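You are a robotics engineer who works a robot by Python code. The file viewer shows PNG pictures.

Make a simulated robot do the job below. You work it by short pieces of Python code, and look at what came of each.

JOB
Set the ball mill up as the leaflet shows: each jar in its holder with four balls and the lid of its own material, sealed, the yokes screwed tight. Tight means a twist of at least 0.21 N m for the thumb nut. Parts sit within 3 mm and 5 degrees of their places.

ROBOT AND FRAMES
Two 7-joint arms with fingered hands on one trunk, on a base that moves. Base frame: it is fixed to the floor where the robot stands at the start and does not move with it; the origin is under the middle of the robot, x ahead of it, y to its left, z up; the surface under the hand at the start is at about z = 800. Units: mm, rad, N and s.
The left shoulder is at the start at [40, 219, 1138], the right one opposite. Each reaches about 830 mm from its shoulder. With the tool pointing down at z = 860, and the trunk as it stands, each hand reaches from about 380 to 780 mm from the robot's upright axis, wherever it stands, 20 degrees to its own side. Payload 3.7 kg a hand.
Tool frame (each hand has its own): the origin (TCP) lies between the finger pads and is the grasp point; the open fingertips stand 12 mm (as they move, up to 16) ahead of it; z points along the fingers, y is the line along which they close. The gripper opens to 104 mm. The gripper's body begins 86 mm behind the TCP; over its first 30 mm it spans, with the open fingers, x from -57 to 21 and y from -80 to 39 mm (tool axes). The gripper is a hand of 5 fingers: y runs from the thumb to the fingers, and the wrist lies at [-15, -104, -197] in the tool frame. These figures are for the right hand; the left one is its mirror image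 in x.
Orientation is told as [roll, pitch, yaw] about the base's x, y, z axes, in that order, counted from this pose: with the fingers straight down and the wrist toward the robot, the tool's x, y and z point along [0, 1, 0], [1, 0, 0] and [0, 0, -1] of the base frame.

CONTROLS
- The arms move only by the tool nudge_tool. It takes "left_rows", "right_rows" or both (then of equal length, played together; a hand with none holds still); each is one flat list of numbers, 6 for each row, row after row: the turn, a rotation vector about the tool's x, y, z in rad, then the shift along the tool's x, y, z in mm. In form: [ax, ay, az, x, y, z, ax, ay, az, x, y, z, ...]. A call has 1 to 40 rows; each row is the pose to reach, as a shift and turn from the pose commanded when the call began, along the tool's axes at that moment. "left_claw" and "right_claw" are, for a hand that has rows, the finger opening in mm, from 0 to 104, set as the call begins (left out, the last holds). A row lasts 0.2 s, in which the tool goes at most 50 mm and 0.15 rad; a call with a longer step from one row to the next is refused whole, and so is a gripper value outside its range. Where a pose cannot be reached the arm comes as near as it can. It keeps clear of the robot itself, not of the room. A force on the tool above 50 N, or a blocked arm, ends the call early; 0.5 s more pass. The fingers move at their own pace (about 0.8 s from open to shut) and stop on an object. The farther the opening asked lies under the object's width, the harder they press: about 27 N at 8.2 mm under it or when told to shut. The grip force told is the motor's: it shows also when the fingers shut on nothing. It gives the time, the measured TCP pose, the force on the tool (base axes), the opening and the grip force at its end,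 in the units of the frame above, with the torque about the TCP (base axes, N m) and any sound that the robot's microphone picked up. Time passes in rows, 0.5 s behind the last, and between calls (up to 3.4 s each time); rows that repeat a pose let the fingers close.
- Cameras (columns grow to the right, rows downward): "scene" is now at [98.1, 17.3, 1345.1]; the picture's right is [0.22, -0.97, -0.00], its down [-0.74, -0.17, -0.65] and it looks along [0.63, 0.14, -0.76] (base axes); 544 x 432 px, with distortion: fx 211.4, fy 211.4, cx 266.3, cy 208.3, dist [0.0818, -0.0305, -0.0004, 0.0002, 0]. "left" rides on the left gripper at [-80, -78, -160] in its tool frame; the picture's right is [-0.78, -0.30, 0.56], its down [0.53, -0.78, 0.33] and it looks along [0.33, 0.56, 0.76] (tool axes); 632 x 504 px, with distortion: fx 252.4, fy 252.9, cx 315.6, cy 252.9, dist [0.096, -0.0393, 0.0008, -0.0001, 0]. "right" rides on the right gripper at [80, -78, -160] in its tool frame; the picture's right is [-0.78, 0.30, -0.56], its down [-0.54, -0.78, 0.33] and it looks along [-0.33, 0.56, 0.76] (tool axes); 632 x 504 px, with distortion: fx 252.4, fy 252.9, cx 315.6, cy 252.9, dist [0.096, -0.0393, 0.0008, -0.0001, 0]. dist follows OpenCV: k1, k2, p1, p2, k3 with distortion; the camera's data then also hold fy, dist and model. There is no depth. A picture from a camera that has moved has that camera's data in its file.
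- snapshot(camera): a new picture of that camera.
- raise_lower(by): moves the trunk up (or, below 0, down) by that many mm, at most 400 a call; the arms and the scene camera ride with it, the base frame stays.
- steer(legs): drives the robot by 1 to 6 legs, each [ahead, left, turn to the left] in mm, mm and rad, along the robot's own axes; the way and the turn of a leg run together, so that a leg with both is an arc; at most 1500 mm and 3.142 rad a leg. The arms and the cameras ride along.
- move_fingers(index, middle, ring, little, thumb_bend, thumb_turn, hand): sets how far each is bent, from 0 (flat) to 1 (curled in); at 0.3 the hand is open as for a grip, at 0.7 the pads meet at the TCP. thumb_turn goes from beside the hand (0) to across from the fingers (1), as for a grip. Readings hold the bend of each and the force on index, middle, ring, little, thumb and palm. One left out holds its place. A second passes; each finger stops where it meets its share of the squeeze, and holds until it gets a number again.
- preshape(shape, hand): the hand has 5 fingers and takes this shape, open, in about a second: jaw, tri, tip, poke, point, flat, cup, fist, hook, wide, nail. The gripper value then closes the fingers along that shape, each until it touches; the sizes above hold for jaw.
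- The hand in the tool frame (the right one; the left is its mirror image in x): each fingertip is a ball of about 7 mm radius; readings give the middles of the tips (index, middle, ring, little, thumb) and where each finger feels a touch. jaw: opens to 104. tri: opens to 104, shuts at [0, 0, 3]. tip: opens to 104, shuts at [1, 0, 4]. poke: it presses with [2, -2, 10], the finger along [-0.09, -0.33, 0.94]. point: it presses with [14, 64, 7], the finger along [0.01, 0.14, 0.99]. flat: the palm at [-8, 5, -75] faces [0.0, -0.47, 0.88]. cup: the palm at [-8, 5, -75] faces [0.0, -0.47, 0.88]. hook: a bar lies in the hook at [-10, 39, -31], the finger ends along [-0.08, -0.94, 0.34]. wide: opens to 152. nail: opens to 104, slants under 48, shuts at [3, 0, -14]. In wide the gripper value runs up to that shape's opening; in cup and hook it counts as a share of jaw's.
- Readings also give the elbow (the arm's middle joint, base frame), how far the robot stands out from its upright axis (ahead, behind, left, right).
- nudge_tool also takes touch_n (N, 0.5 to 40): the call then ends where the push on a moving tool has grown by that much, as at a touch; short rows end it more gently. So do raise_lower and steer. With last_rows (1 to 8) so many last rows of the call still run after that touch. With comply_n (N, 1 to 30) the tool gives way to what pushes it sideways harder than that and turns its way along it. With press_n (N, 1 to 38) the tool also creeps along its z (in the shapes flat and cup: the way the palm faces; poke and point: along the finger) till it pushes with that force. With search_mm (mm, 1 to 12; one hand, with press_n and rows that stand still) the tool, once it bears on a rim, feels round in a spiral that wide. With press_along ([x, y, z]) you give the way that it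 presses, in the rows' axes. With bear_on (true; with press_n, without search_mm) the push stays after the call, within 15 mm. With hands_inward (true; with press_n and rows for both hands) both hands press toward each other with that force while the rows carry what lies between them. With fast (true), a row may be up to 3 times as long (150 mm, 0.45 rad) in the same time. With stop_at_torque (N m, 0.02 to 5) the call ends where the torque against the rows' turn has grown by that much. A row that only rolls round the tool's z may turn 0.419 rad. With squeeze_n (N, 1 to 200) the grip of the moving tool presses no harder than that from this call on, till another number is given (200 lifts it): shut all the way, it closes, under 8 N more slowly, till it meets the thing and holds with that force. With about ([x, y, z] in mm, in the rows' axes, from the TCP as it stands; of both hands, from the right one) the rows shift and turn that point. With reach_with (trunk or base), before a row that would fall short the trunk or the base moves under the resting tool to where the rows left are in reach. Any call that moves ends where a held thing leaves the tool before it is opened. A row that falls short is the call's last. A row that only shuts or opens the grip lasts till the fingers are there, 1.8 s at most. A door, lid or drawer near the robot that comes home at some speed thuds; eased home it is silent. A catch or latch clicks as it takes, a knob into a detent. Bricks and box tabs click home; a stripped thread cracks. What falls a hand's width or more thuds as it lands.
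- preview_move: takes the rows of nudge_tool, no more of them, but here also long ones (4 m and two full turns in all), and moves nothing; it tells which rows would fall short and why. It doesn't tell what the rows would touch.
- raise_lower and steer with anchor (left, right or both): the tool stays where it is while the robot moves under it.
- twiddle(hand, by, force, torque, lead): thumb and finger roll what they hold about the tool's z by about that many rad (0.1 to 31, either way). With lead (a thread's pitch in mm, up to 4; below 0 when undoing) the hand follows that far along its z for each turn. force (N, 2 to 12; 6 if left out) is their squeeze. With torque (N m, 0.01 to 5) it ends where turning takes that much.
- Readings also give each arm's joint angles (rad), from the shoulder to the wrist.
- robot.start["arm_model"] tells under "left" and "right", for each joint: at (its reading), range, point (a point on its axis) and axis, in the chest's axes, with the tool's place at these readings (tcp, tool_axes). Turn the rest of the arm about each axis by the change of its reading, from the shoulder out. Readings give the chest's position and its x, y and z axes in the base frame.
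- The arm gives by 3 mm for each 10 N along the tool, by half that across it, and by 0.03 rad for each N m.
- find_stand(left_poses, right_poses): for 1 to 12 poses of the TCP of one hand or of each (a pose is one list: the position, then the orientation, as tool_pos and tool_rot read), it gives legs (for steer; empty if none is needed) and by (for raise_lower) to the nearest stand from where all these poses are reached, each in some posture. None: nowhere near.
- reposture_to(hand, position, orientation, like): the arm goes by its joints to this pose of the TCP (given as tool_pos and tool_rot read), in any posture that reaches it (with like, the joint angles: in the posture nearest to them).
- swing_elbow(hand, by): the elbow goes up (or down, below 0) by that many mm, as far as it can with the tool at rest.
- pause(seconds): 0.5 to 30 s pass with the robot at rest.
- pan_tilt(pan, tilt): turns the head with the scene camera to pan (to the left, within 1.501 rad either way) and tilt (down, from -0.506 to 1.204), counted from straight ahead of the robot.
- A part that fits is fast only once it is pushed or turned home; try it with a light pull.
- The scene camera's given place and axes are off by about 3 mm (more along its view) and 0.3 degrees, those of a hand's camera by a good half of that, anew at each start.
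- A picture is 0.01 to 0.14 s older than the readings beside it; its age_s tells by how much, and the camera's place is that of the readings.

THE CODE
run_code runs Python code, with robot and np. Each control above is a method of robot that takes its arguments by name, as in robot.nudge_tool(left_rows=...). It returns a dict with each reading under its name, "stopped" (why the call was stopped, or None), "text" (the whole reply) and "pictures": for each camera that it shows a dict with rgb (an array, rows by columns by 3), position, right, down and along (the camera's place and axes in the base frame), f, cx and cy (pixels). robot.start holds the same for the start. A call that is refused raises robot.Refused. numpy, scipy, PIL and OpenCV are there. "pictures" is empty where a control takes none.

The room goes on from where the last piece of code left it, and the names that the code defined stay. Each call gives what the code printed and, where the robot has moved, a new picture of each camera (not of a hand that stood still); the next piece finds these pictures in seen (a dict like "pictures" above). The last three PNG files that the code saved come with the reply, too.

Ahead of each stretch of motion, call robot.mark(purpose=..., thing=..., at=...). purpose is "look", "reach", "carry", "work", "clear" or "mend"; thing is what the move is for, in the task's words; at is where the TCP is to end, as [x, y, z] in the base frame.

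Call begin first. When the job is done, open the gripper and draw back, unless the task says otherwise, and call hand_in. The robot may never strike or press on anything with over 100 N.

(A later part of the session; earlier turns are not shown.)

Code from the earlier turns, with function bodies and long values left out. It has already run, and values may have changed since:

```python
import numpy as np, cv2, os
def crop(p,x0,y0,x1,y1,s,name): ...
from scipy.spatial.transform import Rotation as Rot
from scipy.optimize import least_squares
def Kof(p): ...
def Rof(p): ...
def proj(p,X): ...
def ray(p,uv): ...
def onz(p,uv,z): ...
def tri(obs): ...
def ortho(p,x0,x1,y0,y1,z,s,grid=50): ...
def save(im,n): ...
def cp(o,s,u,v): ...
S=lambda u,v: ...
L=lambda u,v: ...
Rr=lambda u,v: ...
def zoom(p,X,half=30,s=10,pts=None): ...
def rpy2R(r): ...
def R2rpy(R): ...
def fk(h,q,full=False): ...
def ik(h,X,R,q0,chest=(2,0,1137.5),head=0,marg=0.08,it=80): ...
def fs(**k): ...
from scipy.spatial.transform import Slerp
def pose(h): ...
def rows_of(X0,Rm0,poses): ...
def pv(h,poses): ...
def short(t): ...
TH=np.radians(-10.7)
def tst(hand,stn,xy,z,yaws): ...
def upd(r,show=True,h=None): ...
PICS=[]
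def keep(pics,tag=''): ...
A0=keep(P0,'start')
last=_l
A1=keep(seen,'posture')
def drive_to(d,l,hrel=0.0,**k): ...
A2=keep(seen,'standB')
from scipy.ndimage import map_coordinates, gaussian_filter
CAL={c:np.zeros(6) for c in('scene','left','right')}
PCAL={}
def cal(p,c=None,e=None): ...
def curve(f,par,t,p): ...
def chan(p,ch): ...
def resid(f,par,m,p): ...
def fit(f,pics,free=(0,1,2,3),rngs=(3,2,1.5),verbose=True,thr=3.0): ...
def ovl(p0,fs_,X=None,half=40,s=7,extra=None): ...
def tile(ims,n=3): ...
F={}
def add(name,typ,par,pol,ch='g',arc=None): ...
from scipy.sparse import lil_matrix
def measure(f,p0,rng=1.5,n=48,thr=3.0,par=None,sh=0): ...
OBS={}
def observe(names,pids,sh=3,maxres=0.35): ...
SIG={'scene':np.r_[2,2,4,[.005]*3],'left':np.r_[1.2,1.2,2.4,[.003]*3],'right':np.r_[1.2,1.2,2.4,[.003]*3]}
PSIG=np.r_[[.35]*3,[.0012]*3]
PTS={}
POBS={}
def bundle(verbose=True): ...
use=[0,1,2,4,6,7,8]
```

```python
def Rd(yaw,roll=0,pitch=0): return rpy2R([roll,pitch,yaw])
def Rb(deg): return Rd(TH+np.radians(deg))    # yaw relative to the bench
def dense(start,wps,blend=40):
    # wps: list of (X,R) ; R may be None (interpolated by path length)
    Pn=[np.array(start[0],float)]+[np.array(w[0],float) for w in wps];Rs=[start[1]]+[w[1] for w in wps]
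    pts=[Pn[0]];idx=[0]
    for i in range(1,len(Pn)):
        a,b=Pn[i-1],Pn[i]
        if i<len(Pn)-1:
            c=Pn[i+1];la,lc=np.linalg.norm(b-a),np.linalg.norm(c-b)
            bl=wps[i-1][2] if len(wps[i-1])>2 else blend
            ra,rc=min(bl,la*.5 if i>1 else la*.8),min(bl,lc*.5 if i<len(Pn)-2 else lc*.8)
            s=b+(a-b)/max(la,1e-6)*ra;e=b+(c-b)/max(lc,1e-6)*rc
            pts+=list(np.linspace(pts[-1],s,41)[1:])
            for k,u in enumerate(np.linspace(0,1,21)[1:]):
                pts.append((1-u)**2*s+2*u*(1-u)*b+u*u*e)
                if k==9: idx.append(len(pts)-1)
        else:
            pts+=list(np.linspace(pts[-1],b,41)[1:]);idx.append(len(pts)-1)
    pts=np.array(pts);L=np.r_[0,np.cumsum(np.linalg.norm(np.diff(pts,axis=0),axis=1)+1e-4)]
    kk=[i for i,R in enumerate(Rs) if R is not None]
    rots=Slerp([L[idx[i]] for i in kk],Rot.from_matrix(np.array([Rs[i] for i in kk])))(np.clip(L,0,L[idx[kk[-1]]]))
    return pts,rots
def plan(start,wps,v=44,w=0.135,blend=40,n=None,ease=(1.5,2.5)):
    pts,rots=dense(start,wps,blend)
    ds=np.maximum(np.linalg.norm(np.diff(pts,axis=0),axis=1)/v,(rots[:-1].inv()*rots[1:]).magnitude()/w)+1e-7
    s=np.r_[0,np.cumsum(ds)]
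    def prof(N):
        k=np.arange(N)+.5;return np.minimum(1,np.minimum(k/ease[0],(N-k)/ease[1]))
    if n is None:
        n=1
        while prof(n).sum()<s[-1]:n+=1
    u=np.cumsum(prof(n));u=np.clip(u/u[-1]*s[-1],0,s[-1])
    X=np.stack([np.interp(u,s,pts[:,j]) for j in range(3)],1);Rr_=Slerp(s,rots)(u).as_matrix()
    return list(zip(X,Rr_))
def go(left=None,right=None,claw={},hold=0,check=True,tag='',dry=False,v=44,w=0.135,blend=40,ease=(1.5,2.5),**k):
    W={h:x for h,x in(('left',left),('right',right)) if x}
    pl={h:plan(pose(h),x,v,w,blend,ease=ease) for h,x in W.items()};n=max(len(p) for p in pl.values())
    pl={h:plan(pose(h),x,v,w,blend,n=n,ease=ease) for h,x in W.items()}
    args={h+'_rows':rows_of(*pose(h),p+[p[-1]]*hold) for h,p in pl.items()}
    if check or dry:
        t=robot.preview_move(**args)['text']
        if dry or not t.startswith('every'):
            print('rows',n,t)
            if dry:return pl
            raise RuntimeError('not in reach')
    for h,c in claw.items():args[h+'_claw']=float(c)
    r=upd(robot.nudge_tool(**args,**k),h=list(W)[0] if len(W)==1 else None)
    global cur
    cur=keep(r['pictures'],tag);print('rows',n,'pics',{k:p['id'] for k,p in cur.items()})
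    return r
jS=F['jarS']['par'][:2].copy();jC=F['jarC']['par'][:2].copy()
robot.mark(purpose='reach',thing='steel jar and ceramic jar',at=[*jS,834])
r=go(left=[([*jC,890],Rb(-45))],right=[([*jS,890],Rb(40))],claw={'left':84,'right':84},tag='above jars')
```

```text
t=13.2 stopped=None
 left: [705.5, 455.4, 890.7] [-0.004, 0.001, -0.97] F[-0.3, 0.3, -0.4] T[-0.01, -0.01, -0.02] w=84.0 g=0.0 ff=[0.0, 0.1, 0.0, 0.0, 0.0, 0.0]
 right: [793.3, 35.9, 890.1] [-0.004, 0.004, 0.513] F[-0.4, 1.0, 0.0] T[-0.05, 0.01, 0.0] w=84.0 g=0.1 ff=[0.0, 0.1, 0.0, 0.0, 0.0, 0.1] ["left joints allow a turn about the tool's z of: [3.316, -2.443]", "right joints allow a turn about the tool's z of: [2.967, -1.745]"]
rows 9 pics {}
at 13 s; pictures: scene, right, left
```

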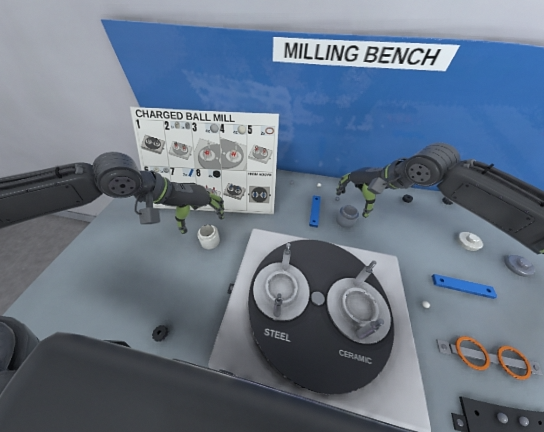

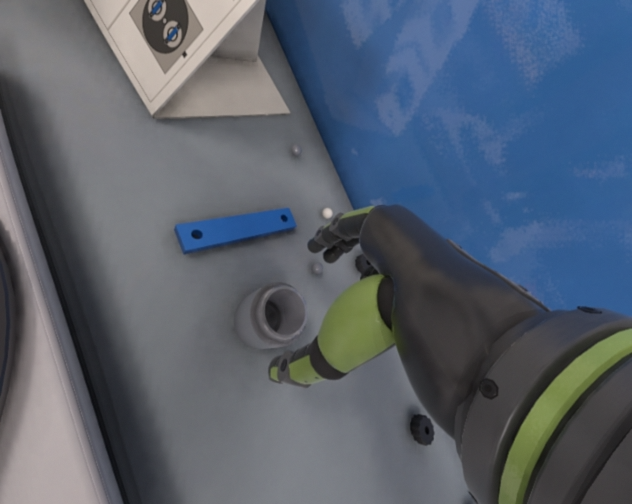

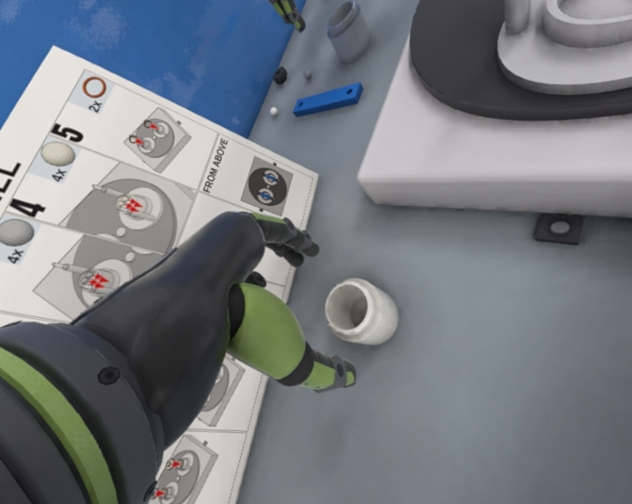

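```python
def snap(cams=('scene','right','left'),tag=''):
    out={}
    for c in cams:
        r=robot.snapshot(camera=c);upd(r,show=False)
        out.update(keep({c:r['pictures'][c]},tag))
    print('pics',{k:p['id'] for k,p in out.items()});return out
B=keep(seen,'above jars');print({k:p['id'] for k,p in B.items()})
add('S1','sphere',[963,198.5,806.5,6.5],0);add('S2','sphere',[882.5,45,806.5,6.5],0)
for k in list(OBS):
    if k==('Y1f',0): del OBS[k]
observe(['jarS','jarC','C1','Y1n','Y1f'],[B['right']['id'],B['left']['id']])
observe(['rimS','rimC','plS','plC','hub','R1','R2','C2','Y2l','Y2r','jarC','jarS'],[B['scene']['id']])
bundle()
def cyl(c,r,z): return dict(type='circle',par=np.array([c[0],c[1],z,r]))
js,jc=F['jarS']['par'],F['jarC']['par']
save(tile([ovl(B['right'],[F['jarS'],cyl(js,27,800),cyl(js,27,844)],half=50,s=8),ovl(B['left'],[F['jarC'],cyl(jc,27,800),cyl(jc,27,844)],half=50,s=8)],2),'a.png')
crop(B['left'],400,0,632,130,6,'b.png')
print(last['left_fingertips'],last['right_fingertips'])
```

```text
{'scene': 9, 'right': 10, 'left': 11}
scene [-0.79  2.23  0.53] [-0.02 -0.1  -0.11] sd [0.87 0.96 1.17]
left [ 1.42  0.75 -1.18] [-0.03 -0.06 -0.02] sd [0.77 0.75 1.18]
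right [ 1.09  0.44 -2.91] [ 0.03 -0.03 -0.06] sd [0.74 0.73 1.06]
C1 [948.85  99.21 809.51   6.2 ] sd [0.88 0.81 1.29] [(0, 0.32), (1, 0.12), (2, 0.11), (4, 0.21), (6, 0.29), (7, 0.21), (8, 0.3), (10, 0.44), (11, 0.33)]
C2 [543.75 -96.54 807.33   6.72] sd [0.8  0.79 1.23] [(0, 0.72), (1, 0.27), (2, 0.19), (4, 0.2), (6, 0.19), (9, 0.21)]
R1 [ 451.8  -145.29  810.05   29.18] sd [0.81 0.82 1.27] [(0, 0.41), (1, 0.18), (4, 0.17), (6, 0.25), (9, 0.25)]
R2 [ 436.85 -221.27  809.77   29.23] sd [0.84 0.86 1.33] [(0, 0.36), (1, 0.19), (4, 0.16), (6, 0.28), (9, 0.28)]
Y1f [875.42 117.08 811.55   4.1 ] sd [0.8  0.78 1.23] [(1, 0.25), (2, 0.32), (4, 0.21), (6, 0.18), (7, 0.09), (8, 0.32), (10, 0.25), (11, 0.25)]
Y1n [777.61 136.66 811.54   4.27] sd [0.73 0.74 1.17] [(1, 0.2), (2, 0.21), (4, 0.2), (6, 0.19), (7, 0.32), (8, 0.35), (10, 0.27), (11, 0.36)]
Y2l [ 603.73 -158.88  810.02    3.84] sd [0.83 0.81 1.23] [(0, 0.32), (1, 0.18), (2, 0.29), (4, 0.17), (6, 0.13), (7, 0.32), (9, 0.44)]
Y2r [ 582.87 -256.67  809.7     3.82] sd [0.91 0.89 1.36] [(0, 0.07), (1, 0.06), (4, 0.1), (6, 0.19), (9, 0.18)]
hub [522.82 169.03 874.21  13.88] sd [0.73 0.73 1.17] [(0, 0.22), (2, 0.2), (4, 0.21), (6, 0.2), (9, 0.22)]
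jarC [701.19 453.46 852.63  18.51] sd [0.93 0.82 1.55] [(0, 0.39), (2, 0.27), (6, 0.17), (8, 0.29), (9, 0.15)]
jarS [790.32  34.66 854.1   19.19] sd [0.76 0.75 1.21] [(0, 0.21), (1, 0.2), (2, 0.27), (4, 0.22), (6, 0.2), (7, 0.18), (8, 0.19), (10, 0.17), (11, 0.31), (9, 0.25)]
lidC [ 726.82 -295.58  811.78   28.25] sd [1.01 0.97 1.45] [(0, 0.13), (1, 0.15), (2, 0.11), (4, 0.14), (6, 0.19), (7, 0.17)]
plC [507.82  90.7  877.11  61.23] sd [0.74 0.75 1.23] [(0, 0.14), (2, 0.1), (4, 0.13), (6, 0.11), (9, 0.11)]
plS [538.86 247.67 876.05  61.38] sd [0.9  0.75 1.61] [(0, 0.17), (2, 0.15), (6, 0.09), (9, 0.12)]
rimC [507.53  90.47 891.25  28.43] sd [0.73 0.72 1.16] [(0, 0.27), (2, 0.24), (4, 0.23), (6, 0.22), (9, 0.19)]
rimS [537.6  247.57 891.61  28.56] sd [0.75 0.73 1.19] [(0, 0.34), (2, 0.18), (4, 0.11), (6, 0.24), (9, 0.24)]
[[-8.9, 48.8, 3.8], [9.4, 50.1, 3.8], [24.8, -7.0, -56.0], [36.1, -8.2, -62.1], [0.1, -50.5, 3.2]] [[9.0, 48.5, 4.2], [-9.0, 50.0, 4.0], [-25.4, -6.9, -55.1], [-36.4, -9.1, -60.5], [-0.2, -49.6, 3.1]]
at 13 s; pictures: a.png, b.png
```

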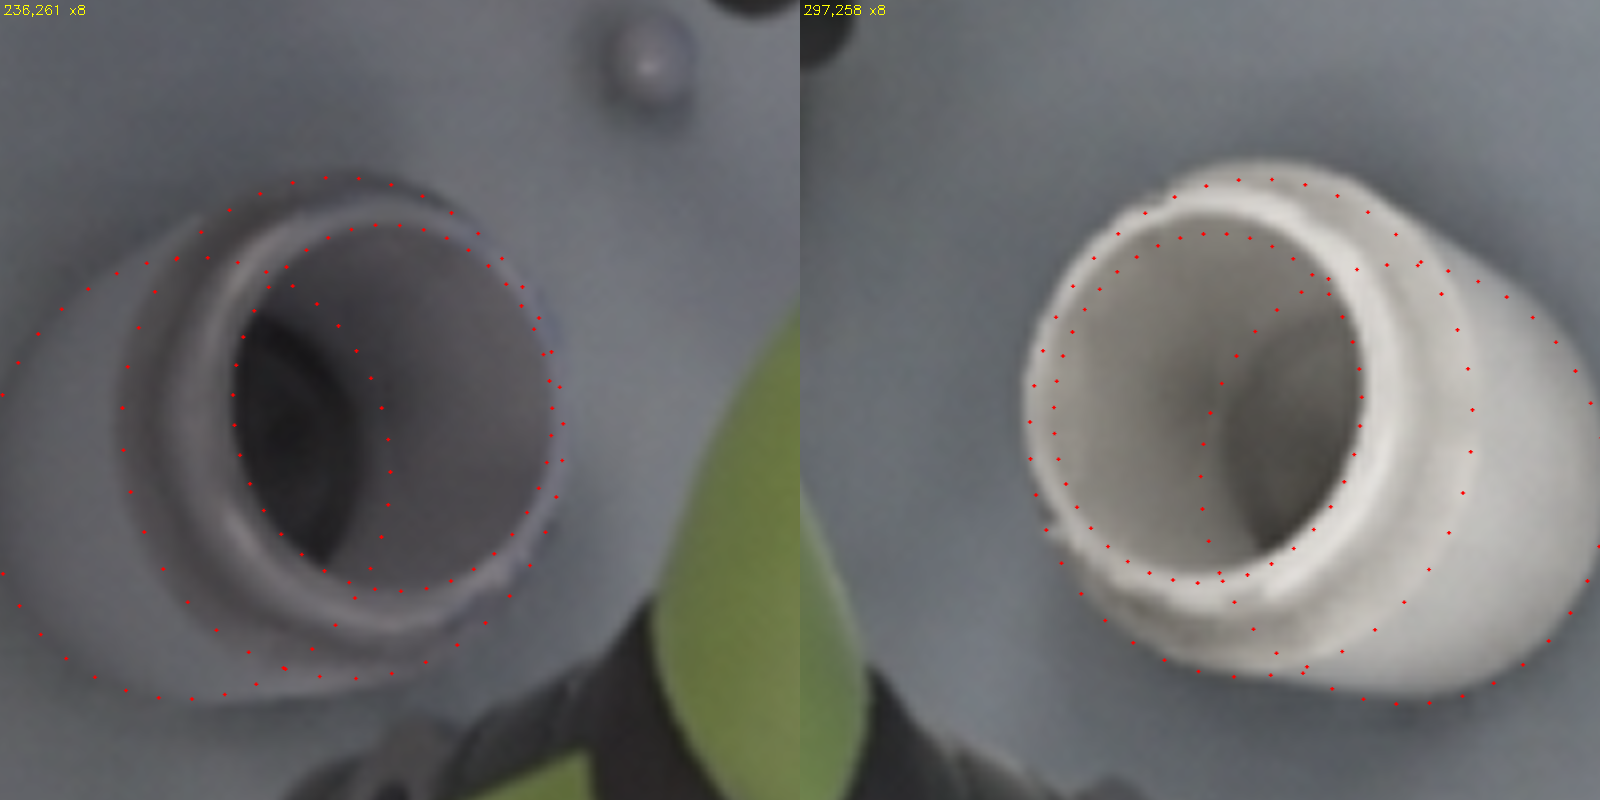

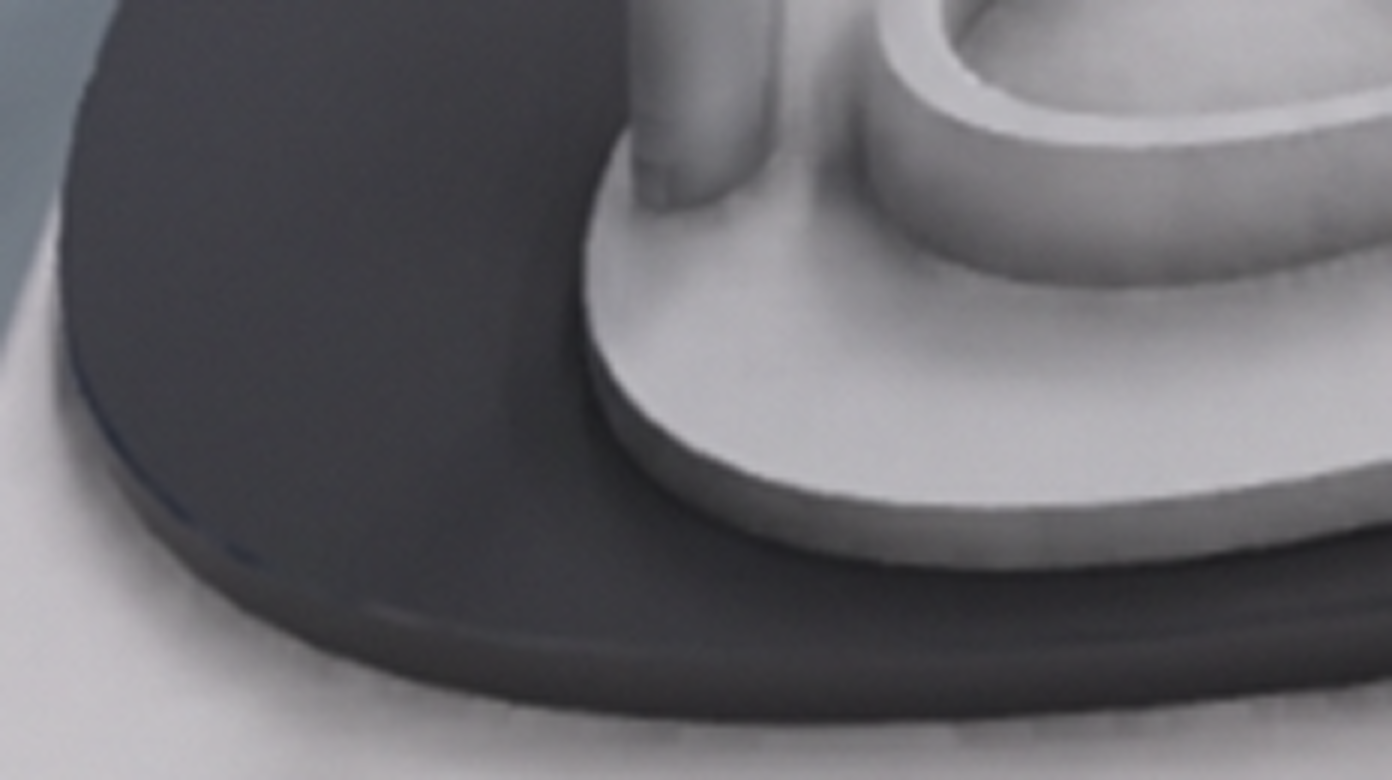

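```python
F['jarC']['par']=fit(dict(F['jarC']),[B['left']],free=(0,1,3),rngs=(4,2,1.5))
observe(['jarC'],[11],sh=1);bundle(False)
for n in('jarS','jarC','rimS','rimC'):print(n,F[n]['par'])
print(CAL)
jS=F['jarS']['par'][:2].copy();jC=F['jarC']['par'][:2].copy()
r=go(left=[([*jC,833],Rb(-45))],right=[([*jS,833],Rb(40))],v=25)
def grip(hs,claw,n=1,**k):
    a={}
    for h in hs: a[h+'_rows']=[0.]*6*n;a[h+'_claw']=float(claw)
    return upd(robot.nudge_tool(**a,**k),h=hs[0] if len(hs)==1 else None)
r=grip(['left','right'],44,squeeze_n=22)
print(last['left_fingertips'],last['right_fingertips']);print(r['text'])
```

```text
jarC [701.87 452.   852.63  19.25] [(11, 48, 0.09)]
jarS [790.02  34.58 855.01  19.19]
jarC [700.13 452.51 855.22  18.82]
rimS [537.34 247.38 892.55  28.56]
rimC [507.27  90.39 892.06  28.42]
{'scene': array([-0.4 ,  2.29, -0.17, -0.  , -0.  , -0.  ]), 'left': array([ 1.69,  1.06, -1.92, -0.  , -0.  ,  0.  ]), 'right': array([ 1.31,  0.53, -3.6 ,  0.  , -0.  , -0.  ])}
t=15.1 stopped=None
 left: [700.8, 451.9, 835.0] [0.002, -0.002, -0.968] F[0.9, 0.3, -0.4] T[0.0, -0.02, 0.0] w=84.0 g=0.1 ff=[0.1, 0.0, 0.0, 0.1, 0.0, 0.0]
 right: [788.2, 33.9, 834.2] [0.0, -0.004, 0.514] F[-0.3, 0.9, 0.2] T[0.0, -0.01, 0.01] w=84.0 g=0.1 ff=[0.0, 0.0, 0.1, 0.0, 0.0, 0.0] ["left joints allow a turn about the tool's z of: [3.316, -2.443]", "right joints allow a turn about the tool's z of: [2.967, -1.571]"]
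rows 5 pics {}
t=16.6 stopped=None
 left: [700.8, 451.6, 835.1] [0.001, -0.004, -0.97] F[0.9, -0.4, 0.3] T[-0.01, -0.01, -0.02] w=45.6 g=12.0 ff=[8.6, 8.5, 0.0, 0.0, 16.8, 0.0]
 right: [788.5, 34.2, 834.3] [0.003, -0.005, 0.515] F[0.4, -0.1, 0.7] T[0.0, 0.0, -0.01] w=45.6 g=12.4 ff=[8.7, 9.2, 0.0, 0.1, 16.5, 0.1] ["left joints allow a turn about the tool's z of: [3.316, -2.443]", "right joints allow a turn about the tool's z of: [2.967, -1.571]"]
[[-8.6, 30.0, 4.1], [9.3, 31.0, 3.9], [25.1, -7.4, -61.0], [35.5, -8.0, -66.0], [0.3, -32.2, 3.4]] [[9.0, 30.6, 4.5], [-8.4, 32.5, 4.1], [-25.4, -7.5, -60.8], [-35.9, -7.8, -67.5], [1.2, -32.0, 3.6]]
time_s: 16.6
left_tool_pos: [700.8, 451.6, 835.1]
left_tool_rot: [0.001, -0.004, -0.97]
left_wrist_force: [0.9, -0.4, 0.3]
left_mean force: [-0.04, -0.16, 0.12]
left_torque: [-0.01, -0.01, -0.02]
left_width: 45.6
left_gripper_force: 12.0
left_shape: tri
left_bend: [0.51, 0.51, 0.99, 1.0, 0.54, 1.0]
left_finger forces: [8.6, 8.5, 0.0, 0.0, 16.8, 0.0]
left_fingertips: [[-8.6, 30.0, 4.1], [9.3, 31.0, 3.9], [25.1, -7.4, -61.0], [35.5, -8.0, -66.0], [0.3, -32.2, 3.4]]
left_touch: [[-6.6, 26.5, 4.0], [8.9, 27.0, 4.0], -, -, [-0.9, -26.0, 3.4]]
left_joint angles: [1.147, 1.381, -1.511, 2.14, 1.292, -0.667, 0.017]
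left_elbow: [476.7, 772.4, 1112.2]
right_tool_pos: [788.5, 34.2, 834.3]
right_tool_rot: [0.003, -0.005, 0.515]
right_wrist_force: [0.4, -0.1, 0.7]
right_mean force: [0.44, 0.41, -0.19]
right_torque: [0.0, 0.0, -0.01]
right_width: 45.6
right_gripper_force: 12.4
right_shape: tri
right_bend: [0.52, 0.51, 0.99, 1.0, 0.55, 1.0]
right_finger forces: [8.7, 9.2, 0.0, 0.1, 16.5, 0.1]
right_fingertips: [[9.0, 30.6, 4.5], [-8.4, 32.5, 4.1], [-25.4, -7.5, -60.8], [-35.9, -7.8, -67.5], [1.2, -32.0, 3.6]]
right_touch: [[7.7, 26.0, 3.6], [-8.5, 27.1, 3.8], -, -, [0.7, -26.3, 2.3]]
right_joint angles: [1.208, 0.742, -1.4, 1.58, 1.206, -0.85, 0.164]
right_elbow: [454.0, -189.1, 1059.7]
left joints allow a turn about the tool's z of: [3.316, -2.443]
right joints allow a turn about the tool's z of: [2.967, -1.571]
trunk travel left (down, up): [-380.0, 91.0]
robot x, y, heading: [266.4, 274.7, -0.19]
stands out: [618.0, 356.0, 595.0, 489.0]
chest position: [269.0, 274.8, 1142.0]
chest axes: [[0.9823, -0.1872, -0.0019], [0.1872, 0.9823, -0.0007], [0.002, 0.0003, 1.0]]
head pan, tilt: [0.223, 0.862]
at 17 s; pictures: scene, right, left
```

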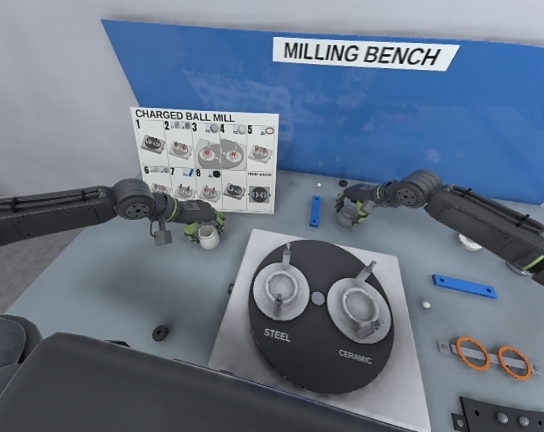

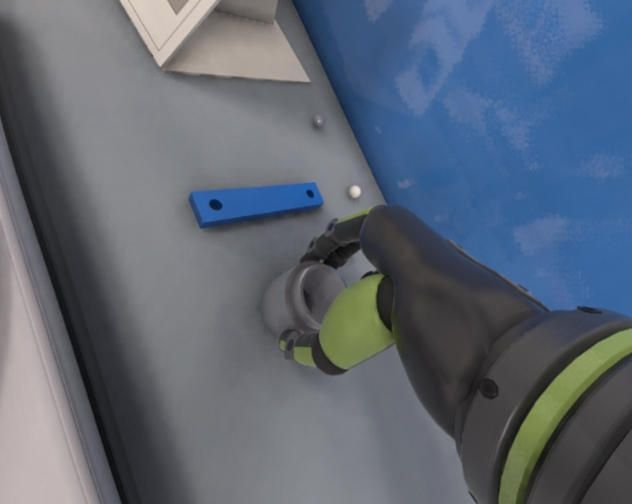

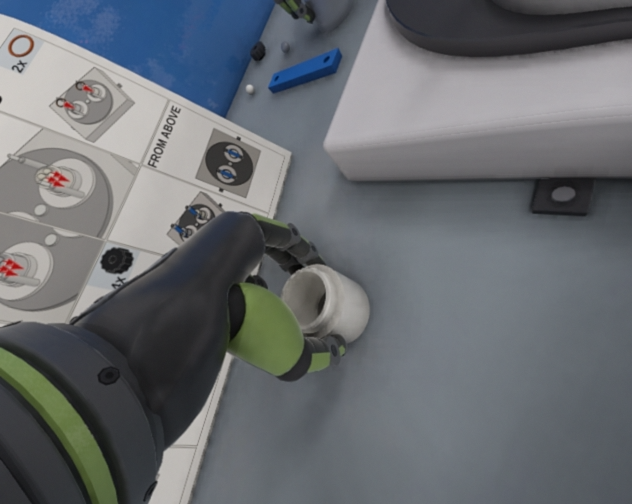

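```python
G=keep(seen,'jars gripped')
hS=F['rimS']['par'][:2].copy();hC=F['rimC']['par'][:2].copy()
Xr,_=pose('right');Xl,_=pose('left')
robot.mark(purpose='carry',thing='steel jar',at=[*hS,912])
r=go(right=[([*Xr[:2],900],Rb(40),30),([745,70,1035],None,70),([*hS,1040],Rb(130),45),([*hS,945],Rb(130))],
     left=[([*Xl[:2],900],Rb(-45),30),([655,440,1040],Rb(-75))],claw={'left':42,'right':42},tag='jarS above',hold=1)
print(last['right_fingertips'],last['right_touch'],last.get('right_mean force'))
```

```text
t=20.6 stopped=None
 left: [653.7, 441.0, 1039.2] [0.002, 0.003, -1.494] F[0.4, 0.2, -2.5] T[-0.01, -0.02, -0.03] w=46.5 g=14.6 ff=[8.0, 7.8, 0.0, 0.0, 14.6, 0.0]
 right: [539.2, 250.4, 943.9] [0.0, -0.001, 2.077] F[-0.5, 0.3, -4.5] T[-0.04, 0.04, 0.02] w=46.3 g=14.1 ff=[6.5, 7.4, 0.1, 0.1, 13.4, 0.0] ["left joints allow a turn about the tool's z of: [2.793, -1.222]", "right joints allow a turn about the tool's z of: [2.967, -2.793]"]
rows 17 pics {}
[[9.2, 29.4, 3.7], [-8.6, 31.4, 4.3], [-25.4, -3.9, -65.7], [-37.3, -5.8, -70.7], [0.8, -32.7, 2.9]] [[8.5, 25.9, 3.7], [-8.2, 27.5, 3.9], None, None, [0.5, -27.8, 3.7]] [0.44, 0.41, -0.19]
at 21 s; pictures: scene, right, left
```

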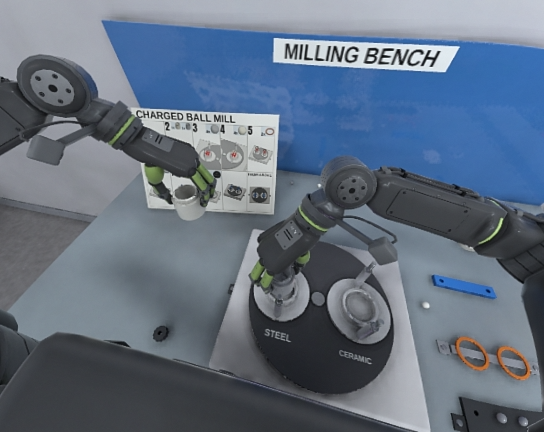

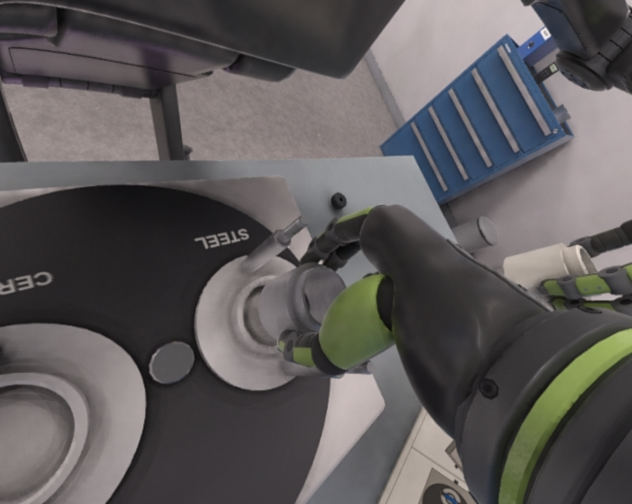

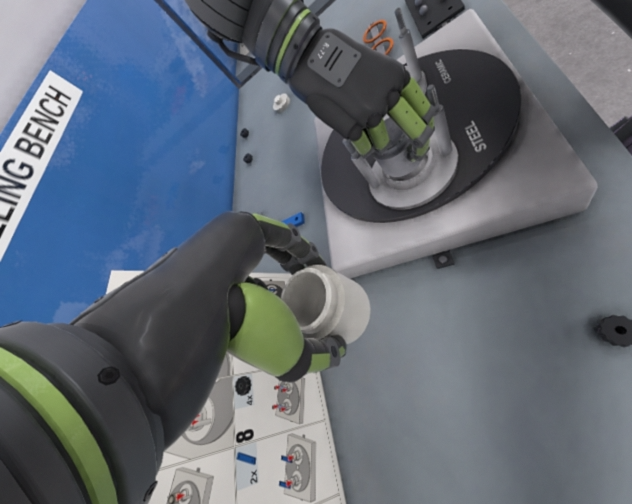

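```python
C=keep(seen,'jarS above');ids={k:p['id'] for k,p in C.items()};print(ids)
observe(['hub','plC','plS','rimC'],[ids['right']],sh=4)
observe(['plS','rimS'],[ids['left']],sh=3)
observe(['Y1n','Y1f','C1'],[G['right']['id'],G['left']['id']],sh=3)
bundle()
X,R=pose('right')
jb=cyl(X[:2],27.5,X[2]-34);
save(tile([ovl(C['right'],[F['rimS'],F['plS'],jb,cyl(X[:2],19.2,X[2]+20.7)],half=75,s=6),ovl(C['left'],[F['rimS'],F['plS'],jb,cyl(X[:2],19.2,X[2]+20.7)],half=75,s=6)],2),'a.png')
```

```text
{'scene': 15, 'right': 16, 'left': 17}
scene [0.67 1.98 0.4 ] [-0.02 -0.12 -0.09] sd [0.65 0.91 0.94]
left [ 2.2  -0.18 -1.71] [-0.06 -0.08  0.05] sd [0.66 0.62 0.94]
right [ 2.24  0.95 -2.69] [ 0.06 -0.11 -0.04] sd [0.64 0.51 0.85]
C1 [949.61  97.44 809.19   6.25] sd [0.59 0.51 1.18] [(0, 0.32), (1, 0.12), (2, 0.1), (4, 0.24), (6, 0.31), (7, 0.23), (8, 0.31), (10, 0.39), (11, 0.36), (13, 0.54), (14, 0.47)]
C2 [544.06 -98.3  807.67   6.72] sd [0.43 0.39 1.16] [(0, 0.71), (1, 0.27), (2, 0.19), (4, 0.2), (6, 0.19), (9, 0.21)]
R1 [ 452.1  -147.    810.48   29.18] sd [0.42 0.43 1.19] [(0, 0.41), (1, 0.18), (4, 0.17), (6, 0.25), (9, 0.25)]
R2 [ 437.14 -222.95  810.25   29.23] sd [0.47 0.5  1.25] [(0, 0.36), (1, 0.19), (4, 0.16), (6, 0.28), (9, 0.28)]
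Y1f [876.15 115.38 811.37   4.15] sd [0.5  0.45 1.14] [(1, 0.24), (2, 0.32), (4, 0.22), (6, 0.18), (7, 0.11), (8, 0.33), (10, 0.23), (11, 0.25), (13, 0.22), (14, 0.19)]
Y1n [778.16 134.95 811.31   4.4 ] sd [0.39 0.39 1.09] [(1, 0.18), (2, 0.23), (4, 0.19), (6, 0.21), (7, 0.39), (8, 0.39), (10, 0.18), (11, 0.34), (13, 0.35), (14, 0.21)]
Y2l [ 604.05 -160.64  810.39    3.84] sd [0.48 0.43 1.16] [(0, 0.32), (1, 0.19), (2, 0.29), (4, 0.16), (6, 0.13), (7, 0.32), (9, 0.44)]
Y2r [ 583.17 -258.43  810.12    3.82] sd [0.58 0.55 1.28] [(0, 0.07), (1, 0.07), (4, 0.1), (6, 0.19), (9, 0.18)]
hub [523.23 167.27 874.28  13.9 ] sd [0.33 0.33 1.09] [(0, 0.22), (2, 0.22), (4, 0.21), (6, 0.19), (9, 0.22), (16, 0.19)]
jarC [700.73 451.37 853.86  18.9 ] sd [0.61 0.46 1.22] [(0, 0.47), (2, 0.4), (6, 0.21), (8, 0.18), (9, 0.24), (11, 0.3)]
jarS [790.79  32.92 854.2   19.21] sd [0.43 0.4  1.12] [(0, 0.21), (1, 0.2), (2, 0.27), (4, 0.22), (6, 0.2), (7, 0.18), (8, 0.2), (10, 0.17), (11, 0.33), (9, 0.24)]
lidC [ 727.14 -297.41  812.25   28.25] sd [0.73 0.65 1.36] [(0, 0.14), (1, 0.14), (2, 0.11), (4, 0.14), (6, 0.21), (7, 0.18)]
plC [508.16  88.96 877.26  61.25] sd [0.36 0.36 1.16] [(0, 0.15), (2, 0.09), (4, 0.13), (6, 0.11), (9, 0.11)]
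plS [538.6  245.95 877.61  61.11] sd [0.37 0.38 1.18] [(0, 0.22), (2, 0.16), (6, 0.1), (9, 0.12), (16, 0.28), (17, 0.23)]
rimC [507.87  88.77 891.43  28.43] sd [0.35 0.34 1.09] [(0, 0.27), (2, 0.25), (4, 0.23), (6, 0.22), (9, 0.19)]
rimS [538.01 245.97 891.55  28.68] sd [0.36 0.36 1.07] [(0, 0.37), (2, 0.19), (4, 0.13), (6, 0.24), (9, 0.24), (17, 0.36)]
at 21 s; pictures: a.png
```

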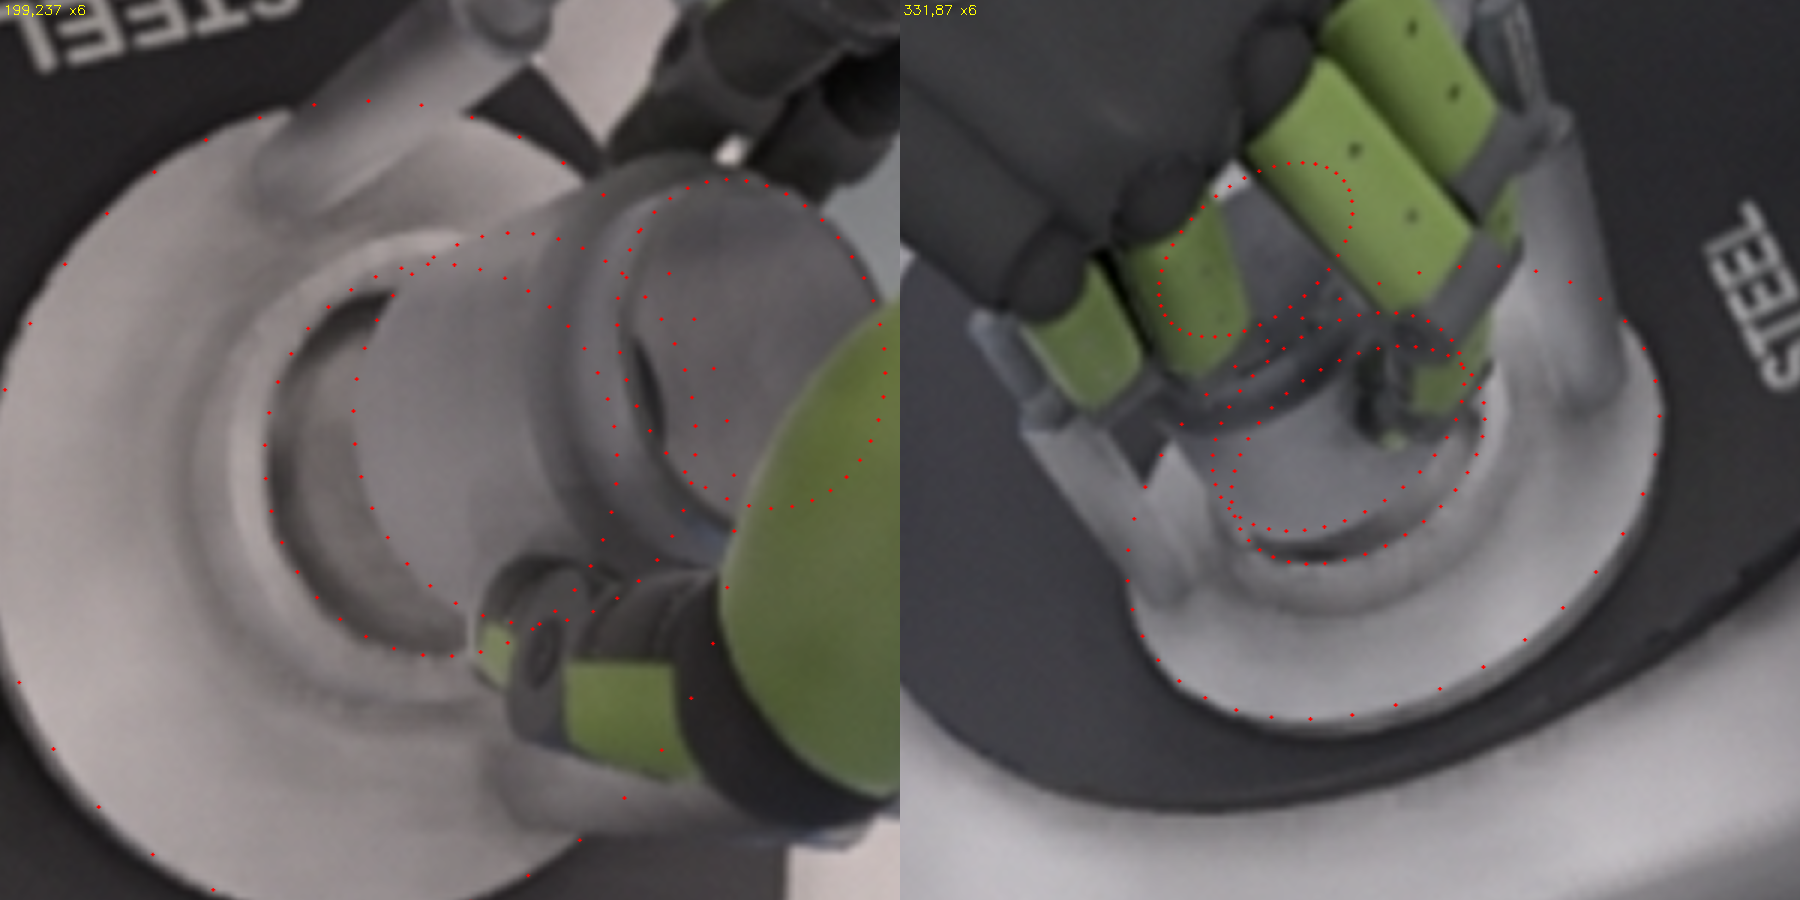

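```python
hS=F['rimS']['par'][:2].copy();hC=F['rimC']['par'][:2].copy()
def fresh(cams=('scene',)):
    return snap(cams)
fresh();print(last['right_tool_pos'],last['right_tool_rot'])
r=go(right=[([*hS,931],Rb(130))],v=8,hold=1)
D=snap(('right','left'))
X,R=pose('right');print(X)
jb=cyl(X[:2],27.5,X[2]-34);
save(tile([ovl(D['right'],[F['rimS'],jb,cyl(X[:2],19.2,X[2]+20.7)],half=75,s=6),ovl(D['left'],[F['rimS'],jb],half=75,s=6)],2),'a.png')
```

```text
pics {'scene': 18}
[539.2, 250.4, 943.9] [0.0, -0.001, 2.077]
t=21.9 stopped=None
 right: [537.8, 246.0, 931.0] [0.004, 0.0, 2.086] F[-0.4, -0.1, -4.9] T[0.02, 0.0, 0.03] w=46.2 g=13.3 ff=[6.3, 7.7, 0.0, 0.0, 13.5, 0.1] ["right joints allow a turn about the tool's z of: [2.967, -2.793]"]
rows 4 pics {}
pics {'right': 19, 'left': 20}
[537.8 246.  931. ]
at 22 s; pictures: scene, right, a.png
```

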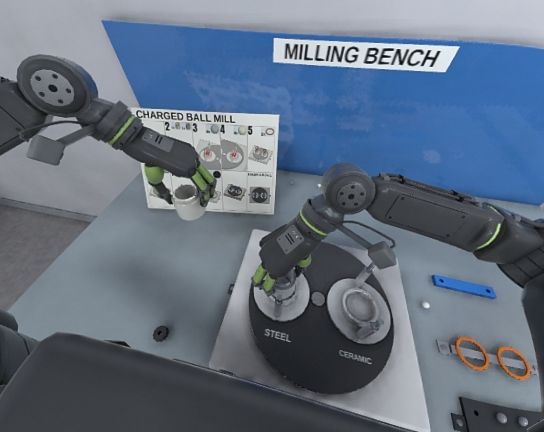

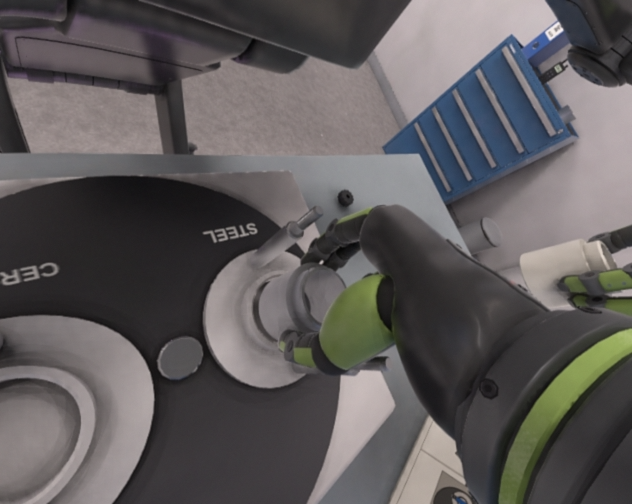

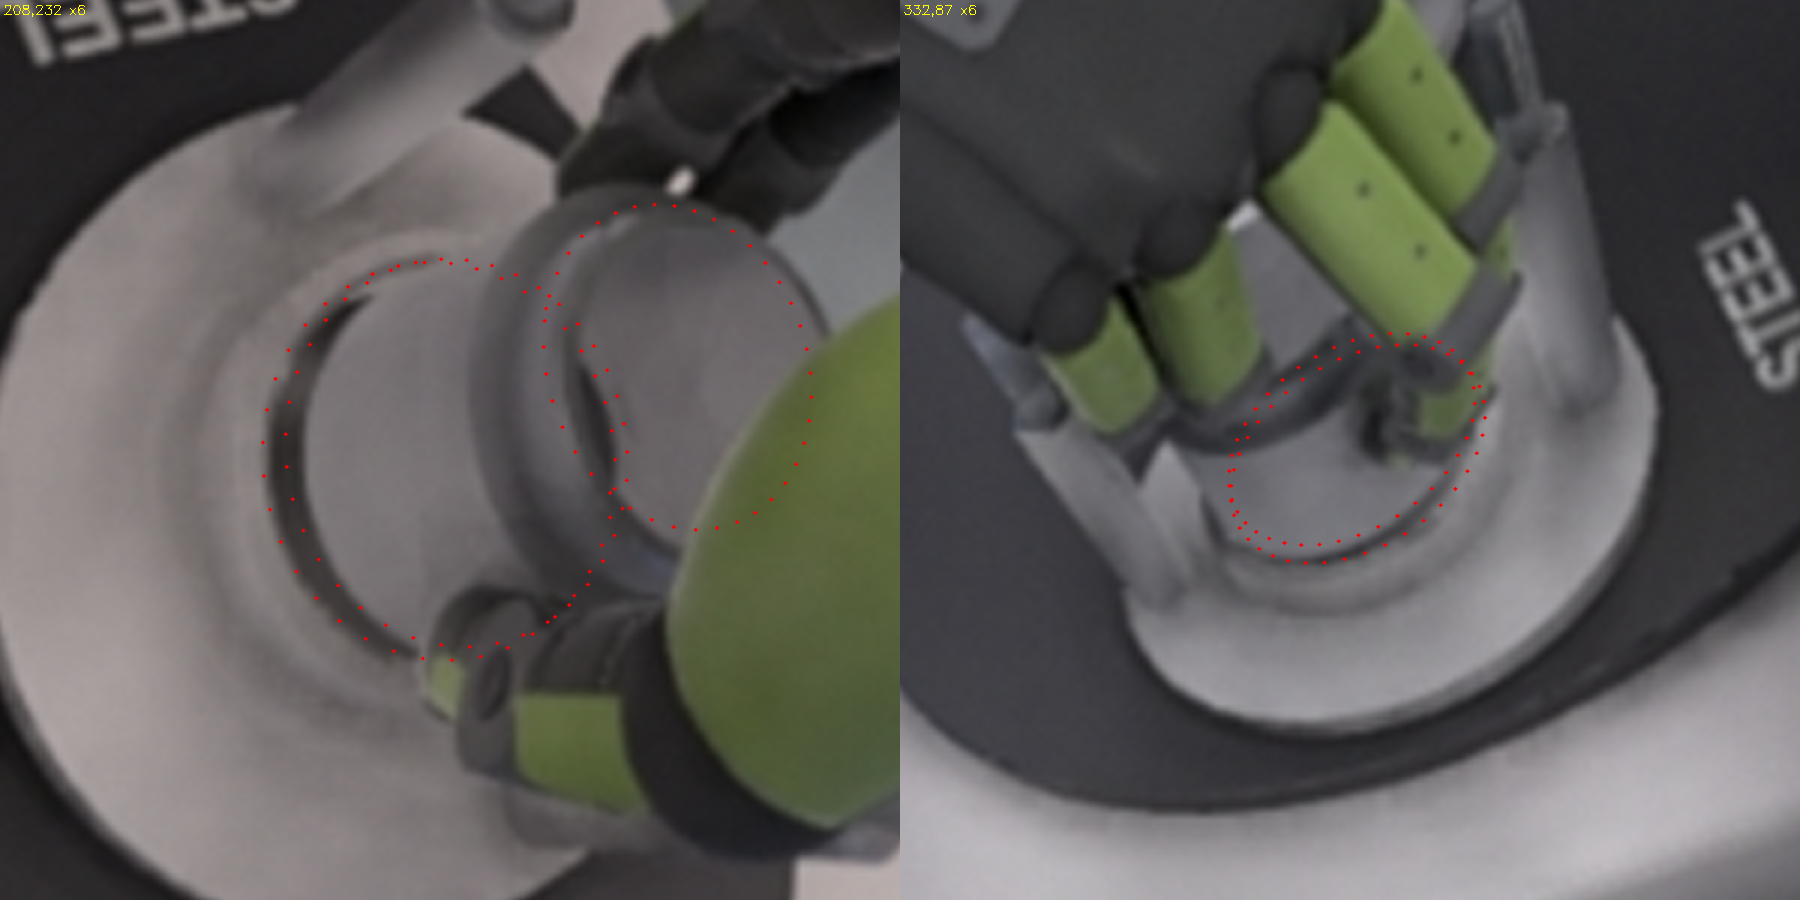

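```python
r=robot.snapshot(camera='right');print(r.keys(),r['text'])
for h in('right','left'):
  for p in PICS:
    if p['cam']==h:
        X=np.array(p['rd'][h+'_tool_pos']);R=rpy2R(p['rd'][h+'_tool_rot'])
        print(p['id'],h,p['tag'],R.T@(p['position']-X),np.round(Rot.from_matrix(Rof(p)@R).as_rotvec()*1000,1),p['age_s'],np.round(PCAL.get(p['id'],np.zeros(6))/PSIG,1))
```

```text
dict_keys(['stopped', 'text', 'taken', 'pictures']) taken
1 right start [  79.82  -79.8  -160.24] [  674.1  -671.9 -2504.6] 0.051 [-0.7 -0.5  1.  -0.3  0.7  0.3]
4 right posture [  81.79  -77.59 -158.39] [  673.   -672.9 -2506.2] 0.027 [ 0.8  0.3 -0.3  0.4 -1.2 -0.2]
7 right standB [  80.64  -77.23 -158.93] [  679.5  -674.1 -2504. ] 0.028 [-1.1 -0.3 -0.6 -0.1  2.5 -0.6]
10 right above jars [  80.89  -76.49 -158.92] [  671.8  -669.5 -2506.3] 0.048 [ 0.6  1.6 -0.3  0.9 -0.9  0.6]
13 right jars gripped [  80.94  -76.62 -158.04] [  675.6  -669.3 -2509. ] 0.048 [ 0.6 -0.7 -0.1 -0.8 -1.1 -0.1]
16 right jarS above [  80.72  -76.98 -158.68] [  669.9  -668.3 -2507.4] 0.028 [ 0.3 -0.1  0.1 -0.  -0.3 -0.1]
19 right  [  79.88  -77.64 -160.68] [  675.8  -669.6 -2508. ] 0.039 [0. 0. 0. 0. 0. 0.]
2 left start [ -81.44  -77.46 -160.01] [ 675.3  672.7 2506.7] 0.054 [-0.6  0.1 -0.6  0.1  1.1 -1.4]
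5 left posture [ -81.44  -77.26 -160.11] [ 674.7  671.4 2507. ] 0.03 [0. 0. 0. 0. 0. 0.]
8 left standB [ -79.69  -77.41 -162.51] [ 675.2  674.1 2509. ] 0.031 [ 0.8 -0.4  0.8  0.  -0.4  0.5]
11 left above jars [ -81.04  -76.72 -160.4 ] [ 674.2  674.2 2504.9] 0.051 [-0.4  0.9  0.4  0.9 -0.   1. ]
14 left jars gripped [ -80.53  -77.45 -158.99] [ 673.2  670.8 2506.3] 0.051 [-0.4 -0.5 -0.6 -1.   0.5  0.6]
17 left jarS above [ -80.62  -77.42 -160.53] [ 674.7  671.6 2504. ] 0.031 [ 1.  -0.2 -0.2 -0.2 -1.4 -0.5]
20 left  [ -80.61  -77.42 -160.63] [ 675.   671.7 2504. ] 0.042 [0. 0. 0. 0. 0. 0.]
at 22 s; pictures: none, as the robot has not moved
```

```python
def mount(h):
    ts=[];rs=[];seenp=set()
    for p in PICS:
        if p['cam']==h and tuple(p['rd'][h+'_tool_pos']) not in seenp:
            seenp.add(tuple(p['rd'][h+'_tool_pos']))
            X=np.array(p['rd'][h+'_tool_pos']);R=rpy2R(p['rd'][h+'_tool_rot'])
            ts.append(R.T@(p['position']-X));rs.append(Rof(p)@R)
    return np.median(ts,0),Rot.from_matrix(np.array(rs)).mean().as_matrix()
MT={h:mount(h) for h in('left','right')}
def tcp_from(p):
    t,M=MT[p['cam']];R=Rof(p).T@M;return p['position']-R@t,R
for i in(13,16,19):print(i,tcp_from(PICS[i])[0],R2rpy(tcp_from(PICS[i])[1])*1000)
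X,R=tcp_from(D['right'])
rim=dict(F['rimS'],arc=(0,1.1),pol=1);fit(rim,[D['right']],free=(0,1))
jm=dict(name='mouth',type='circle',par=np.r_[X[:2],X[2]+20.5,19.2],pol=1,arc=(0.6,1.6));fit(jm,[D['right']],free=(0,1))
jb=dict(name='bottom',type='circle',par=np.r_[X[:2],X[2]-33.5,27.],pol=-1,arc=(0,0.9));fit(jb,[D['right']],free=(0,1))
jb2=dict(jb);fit(jb2,[D['left']],free=(0,1))
rim2=dict(F['rimS'],arc=(0,1.1),pol=1);fit(rim2,[D['left']],free=(0,1))
save(tile([ovl(D['right'],[rim,jb,jm],half=60,s=8),ovl(D['left'],[rim2,jb2],half=60,s=8)],2),'a.png')
```

```text
13 [788.75  34.31 833.39] [  2.79  -4.26 512.29]
16 [538.86 250.08 943.25] [   2.42    1.74 2077.85]
19 [539.07 245.99 932.77] [   3.34    0.48 2084.09]
rimS [539.09 245.81 891.55  28.68] [(19, 46, 0.39)]
mouth [538.97 246.   953.27  19.2 ] [(19, 21, 0.54)]
bottom [540.5  245.56 899.27  27.  ] [(19, 47, 0.19)]
bottom [541.43 249.35 899.27  27.  ] [(20, 42, 0.09)]
rimS [540.26 245.67 891.55  28.68] [(20, 46, 0.1)]
at 22 s; pictures: a.png
```

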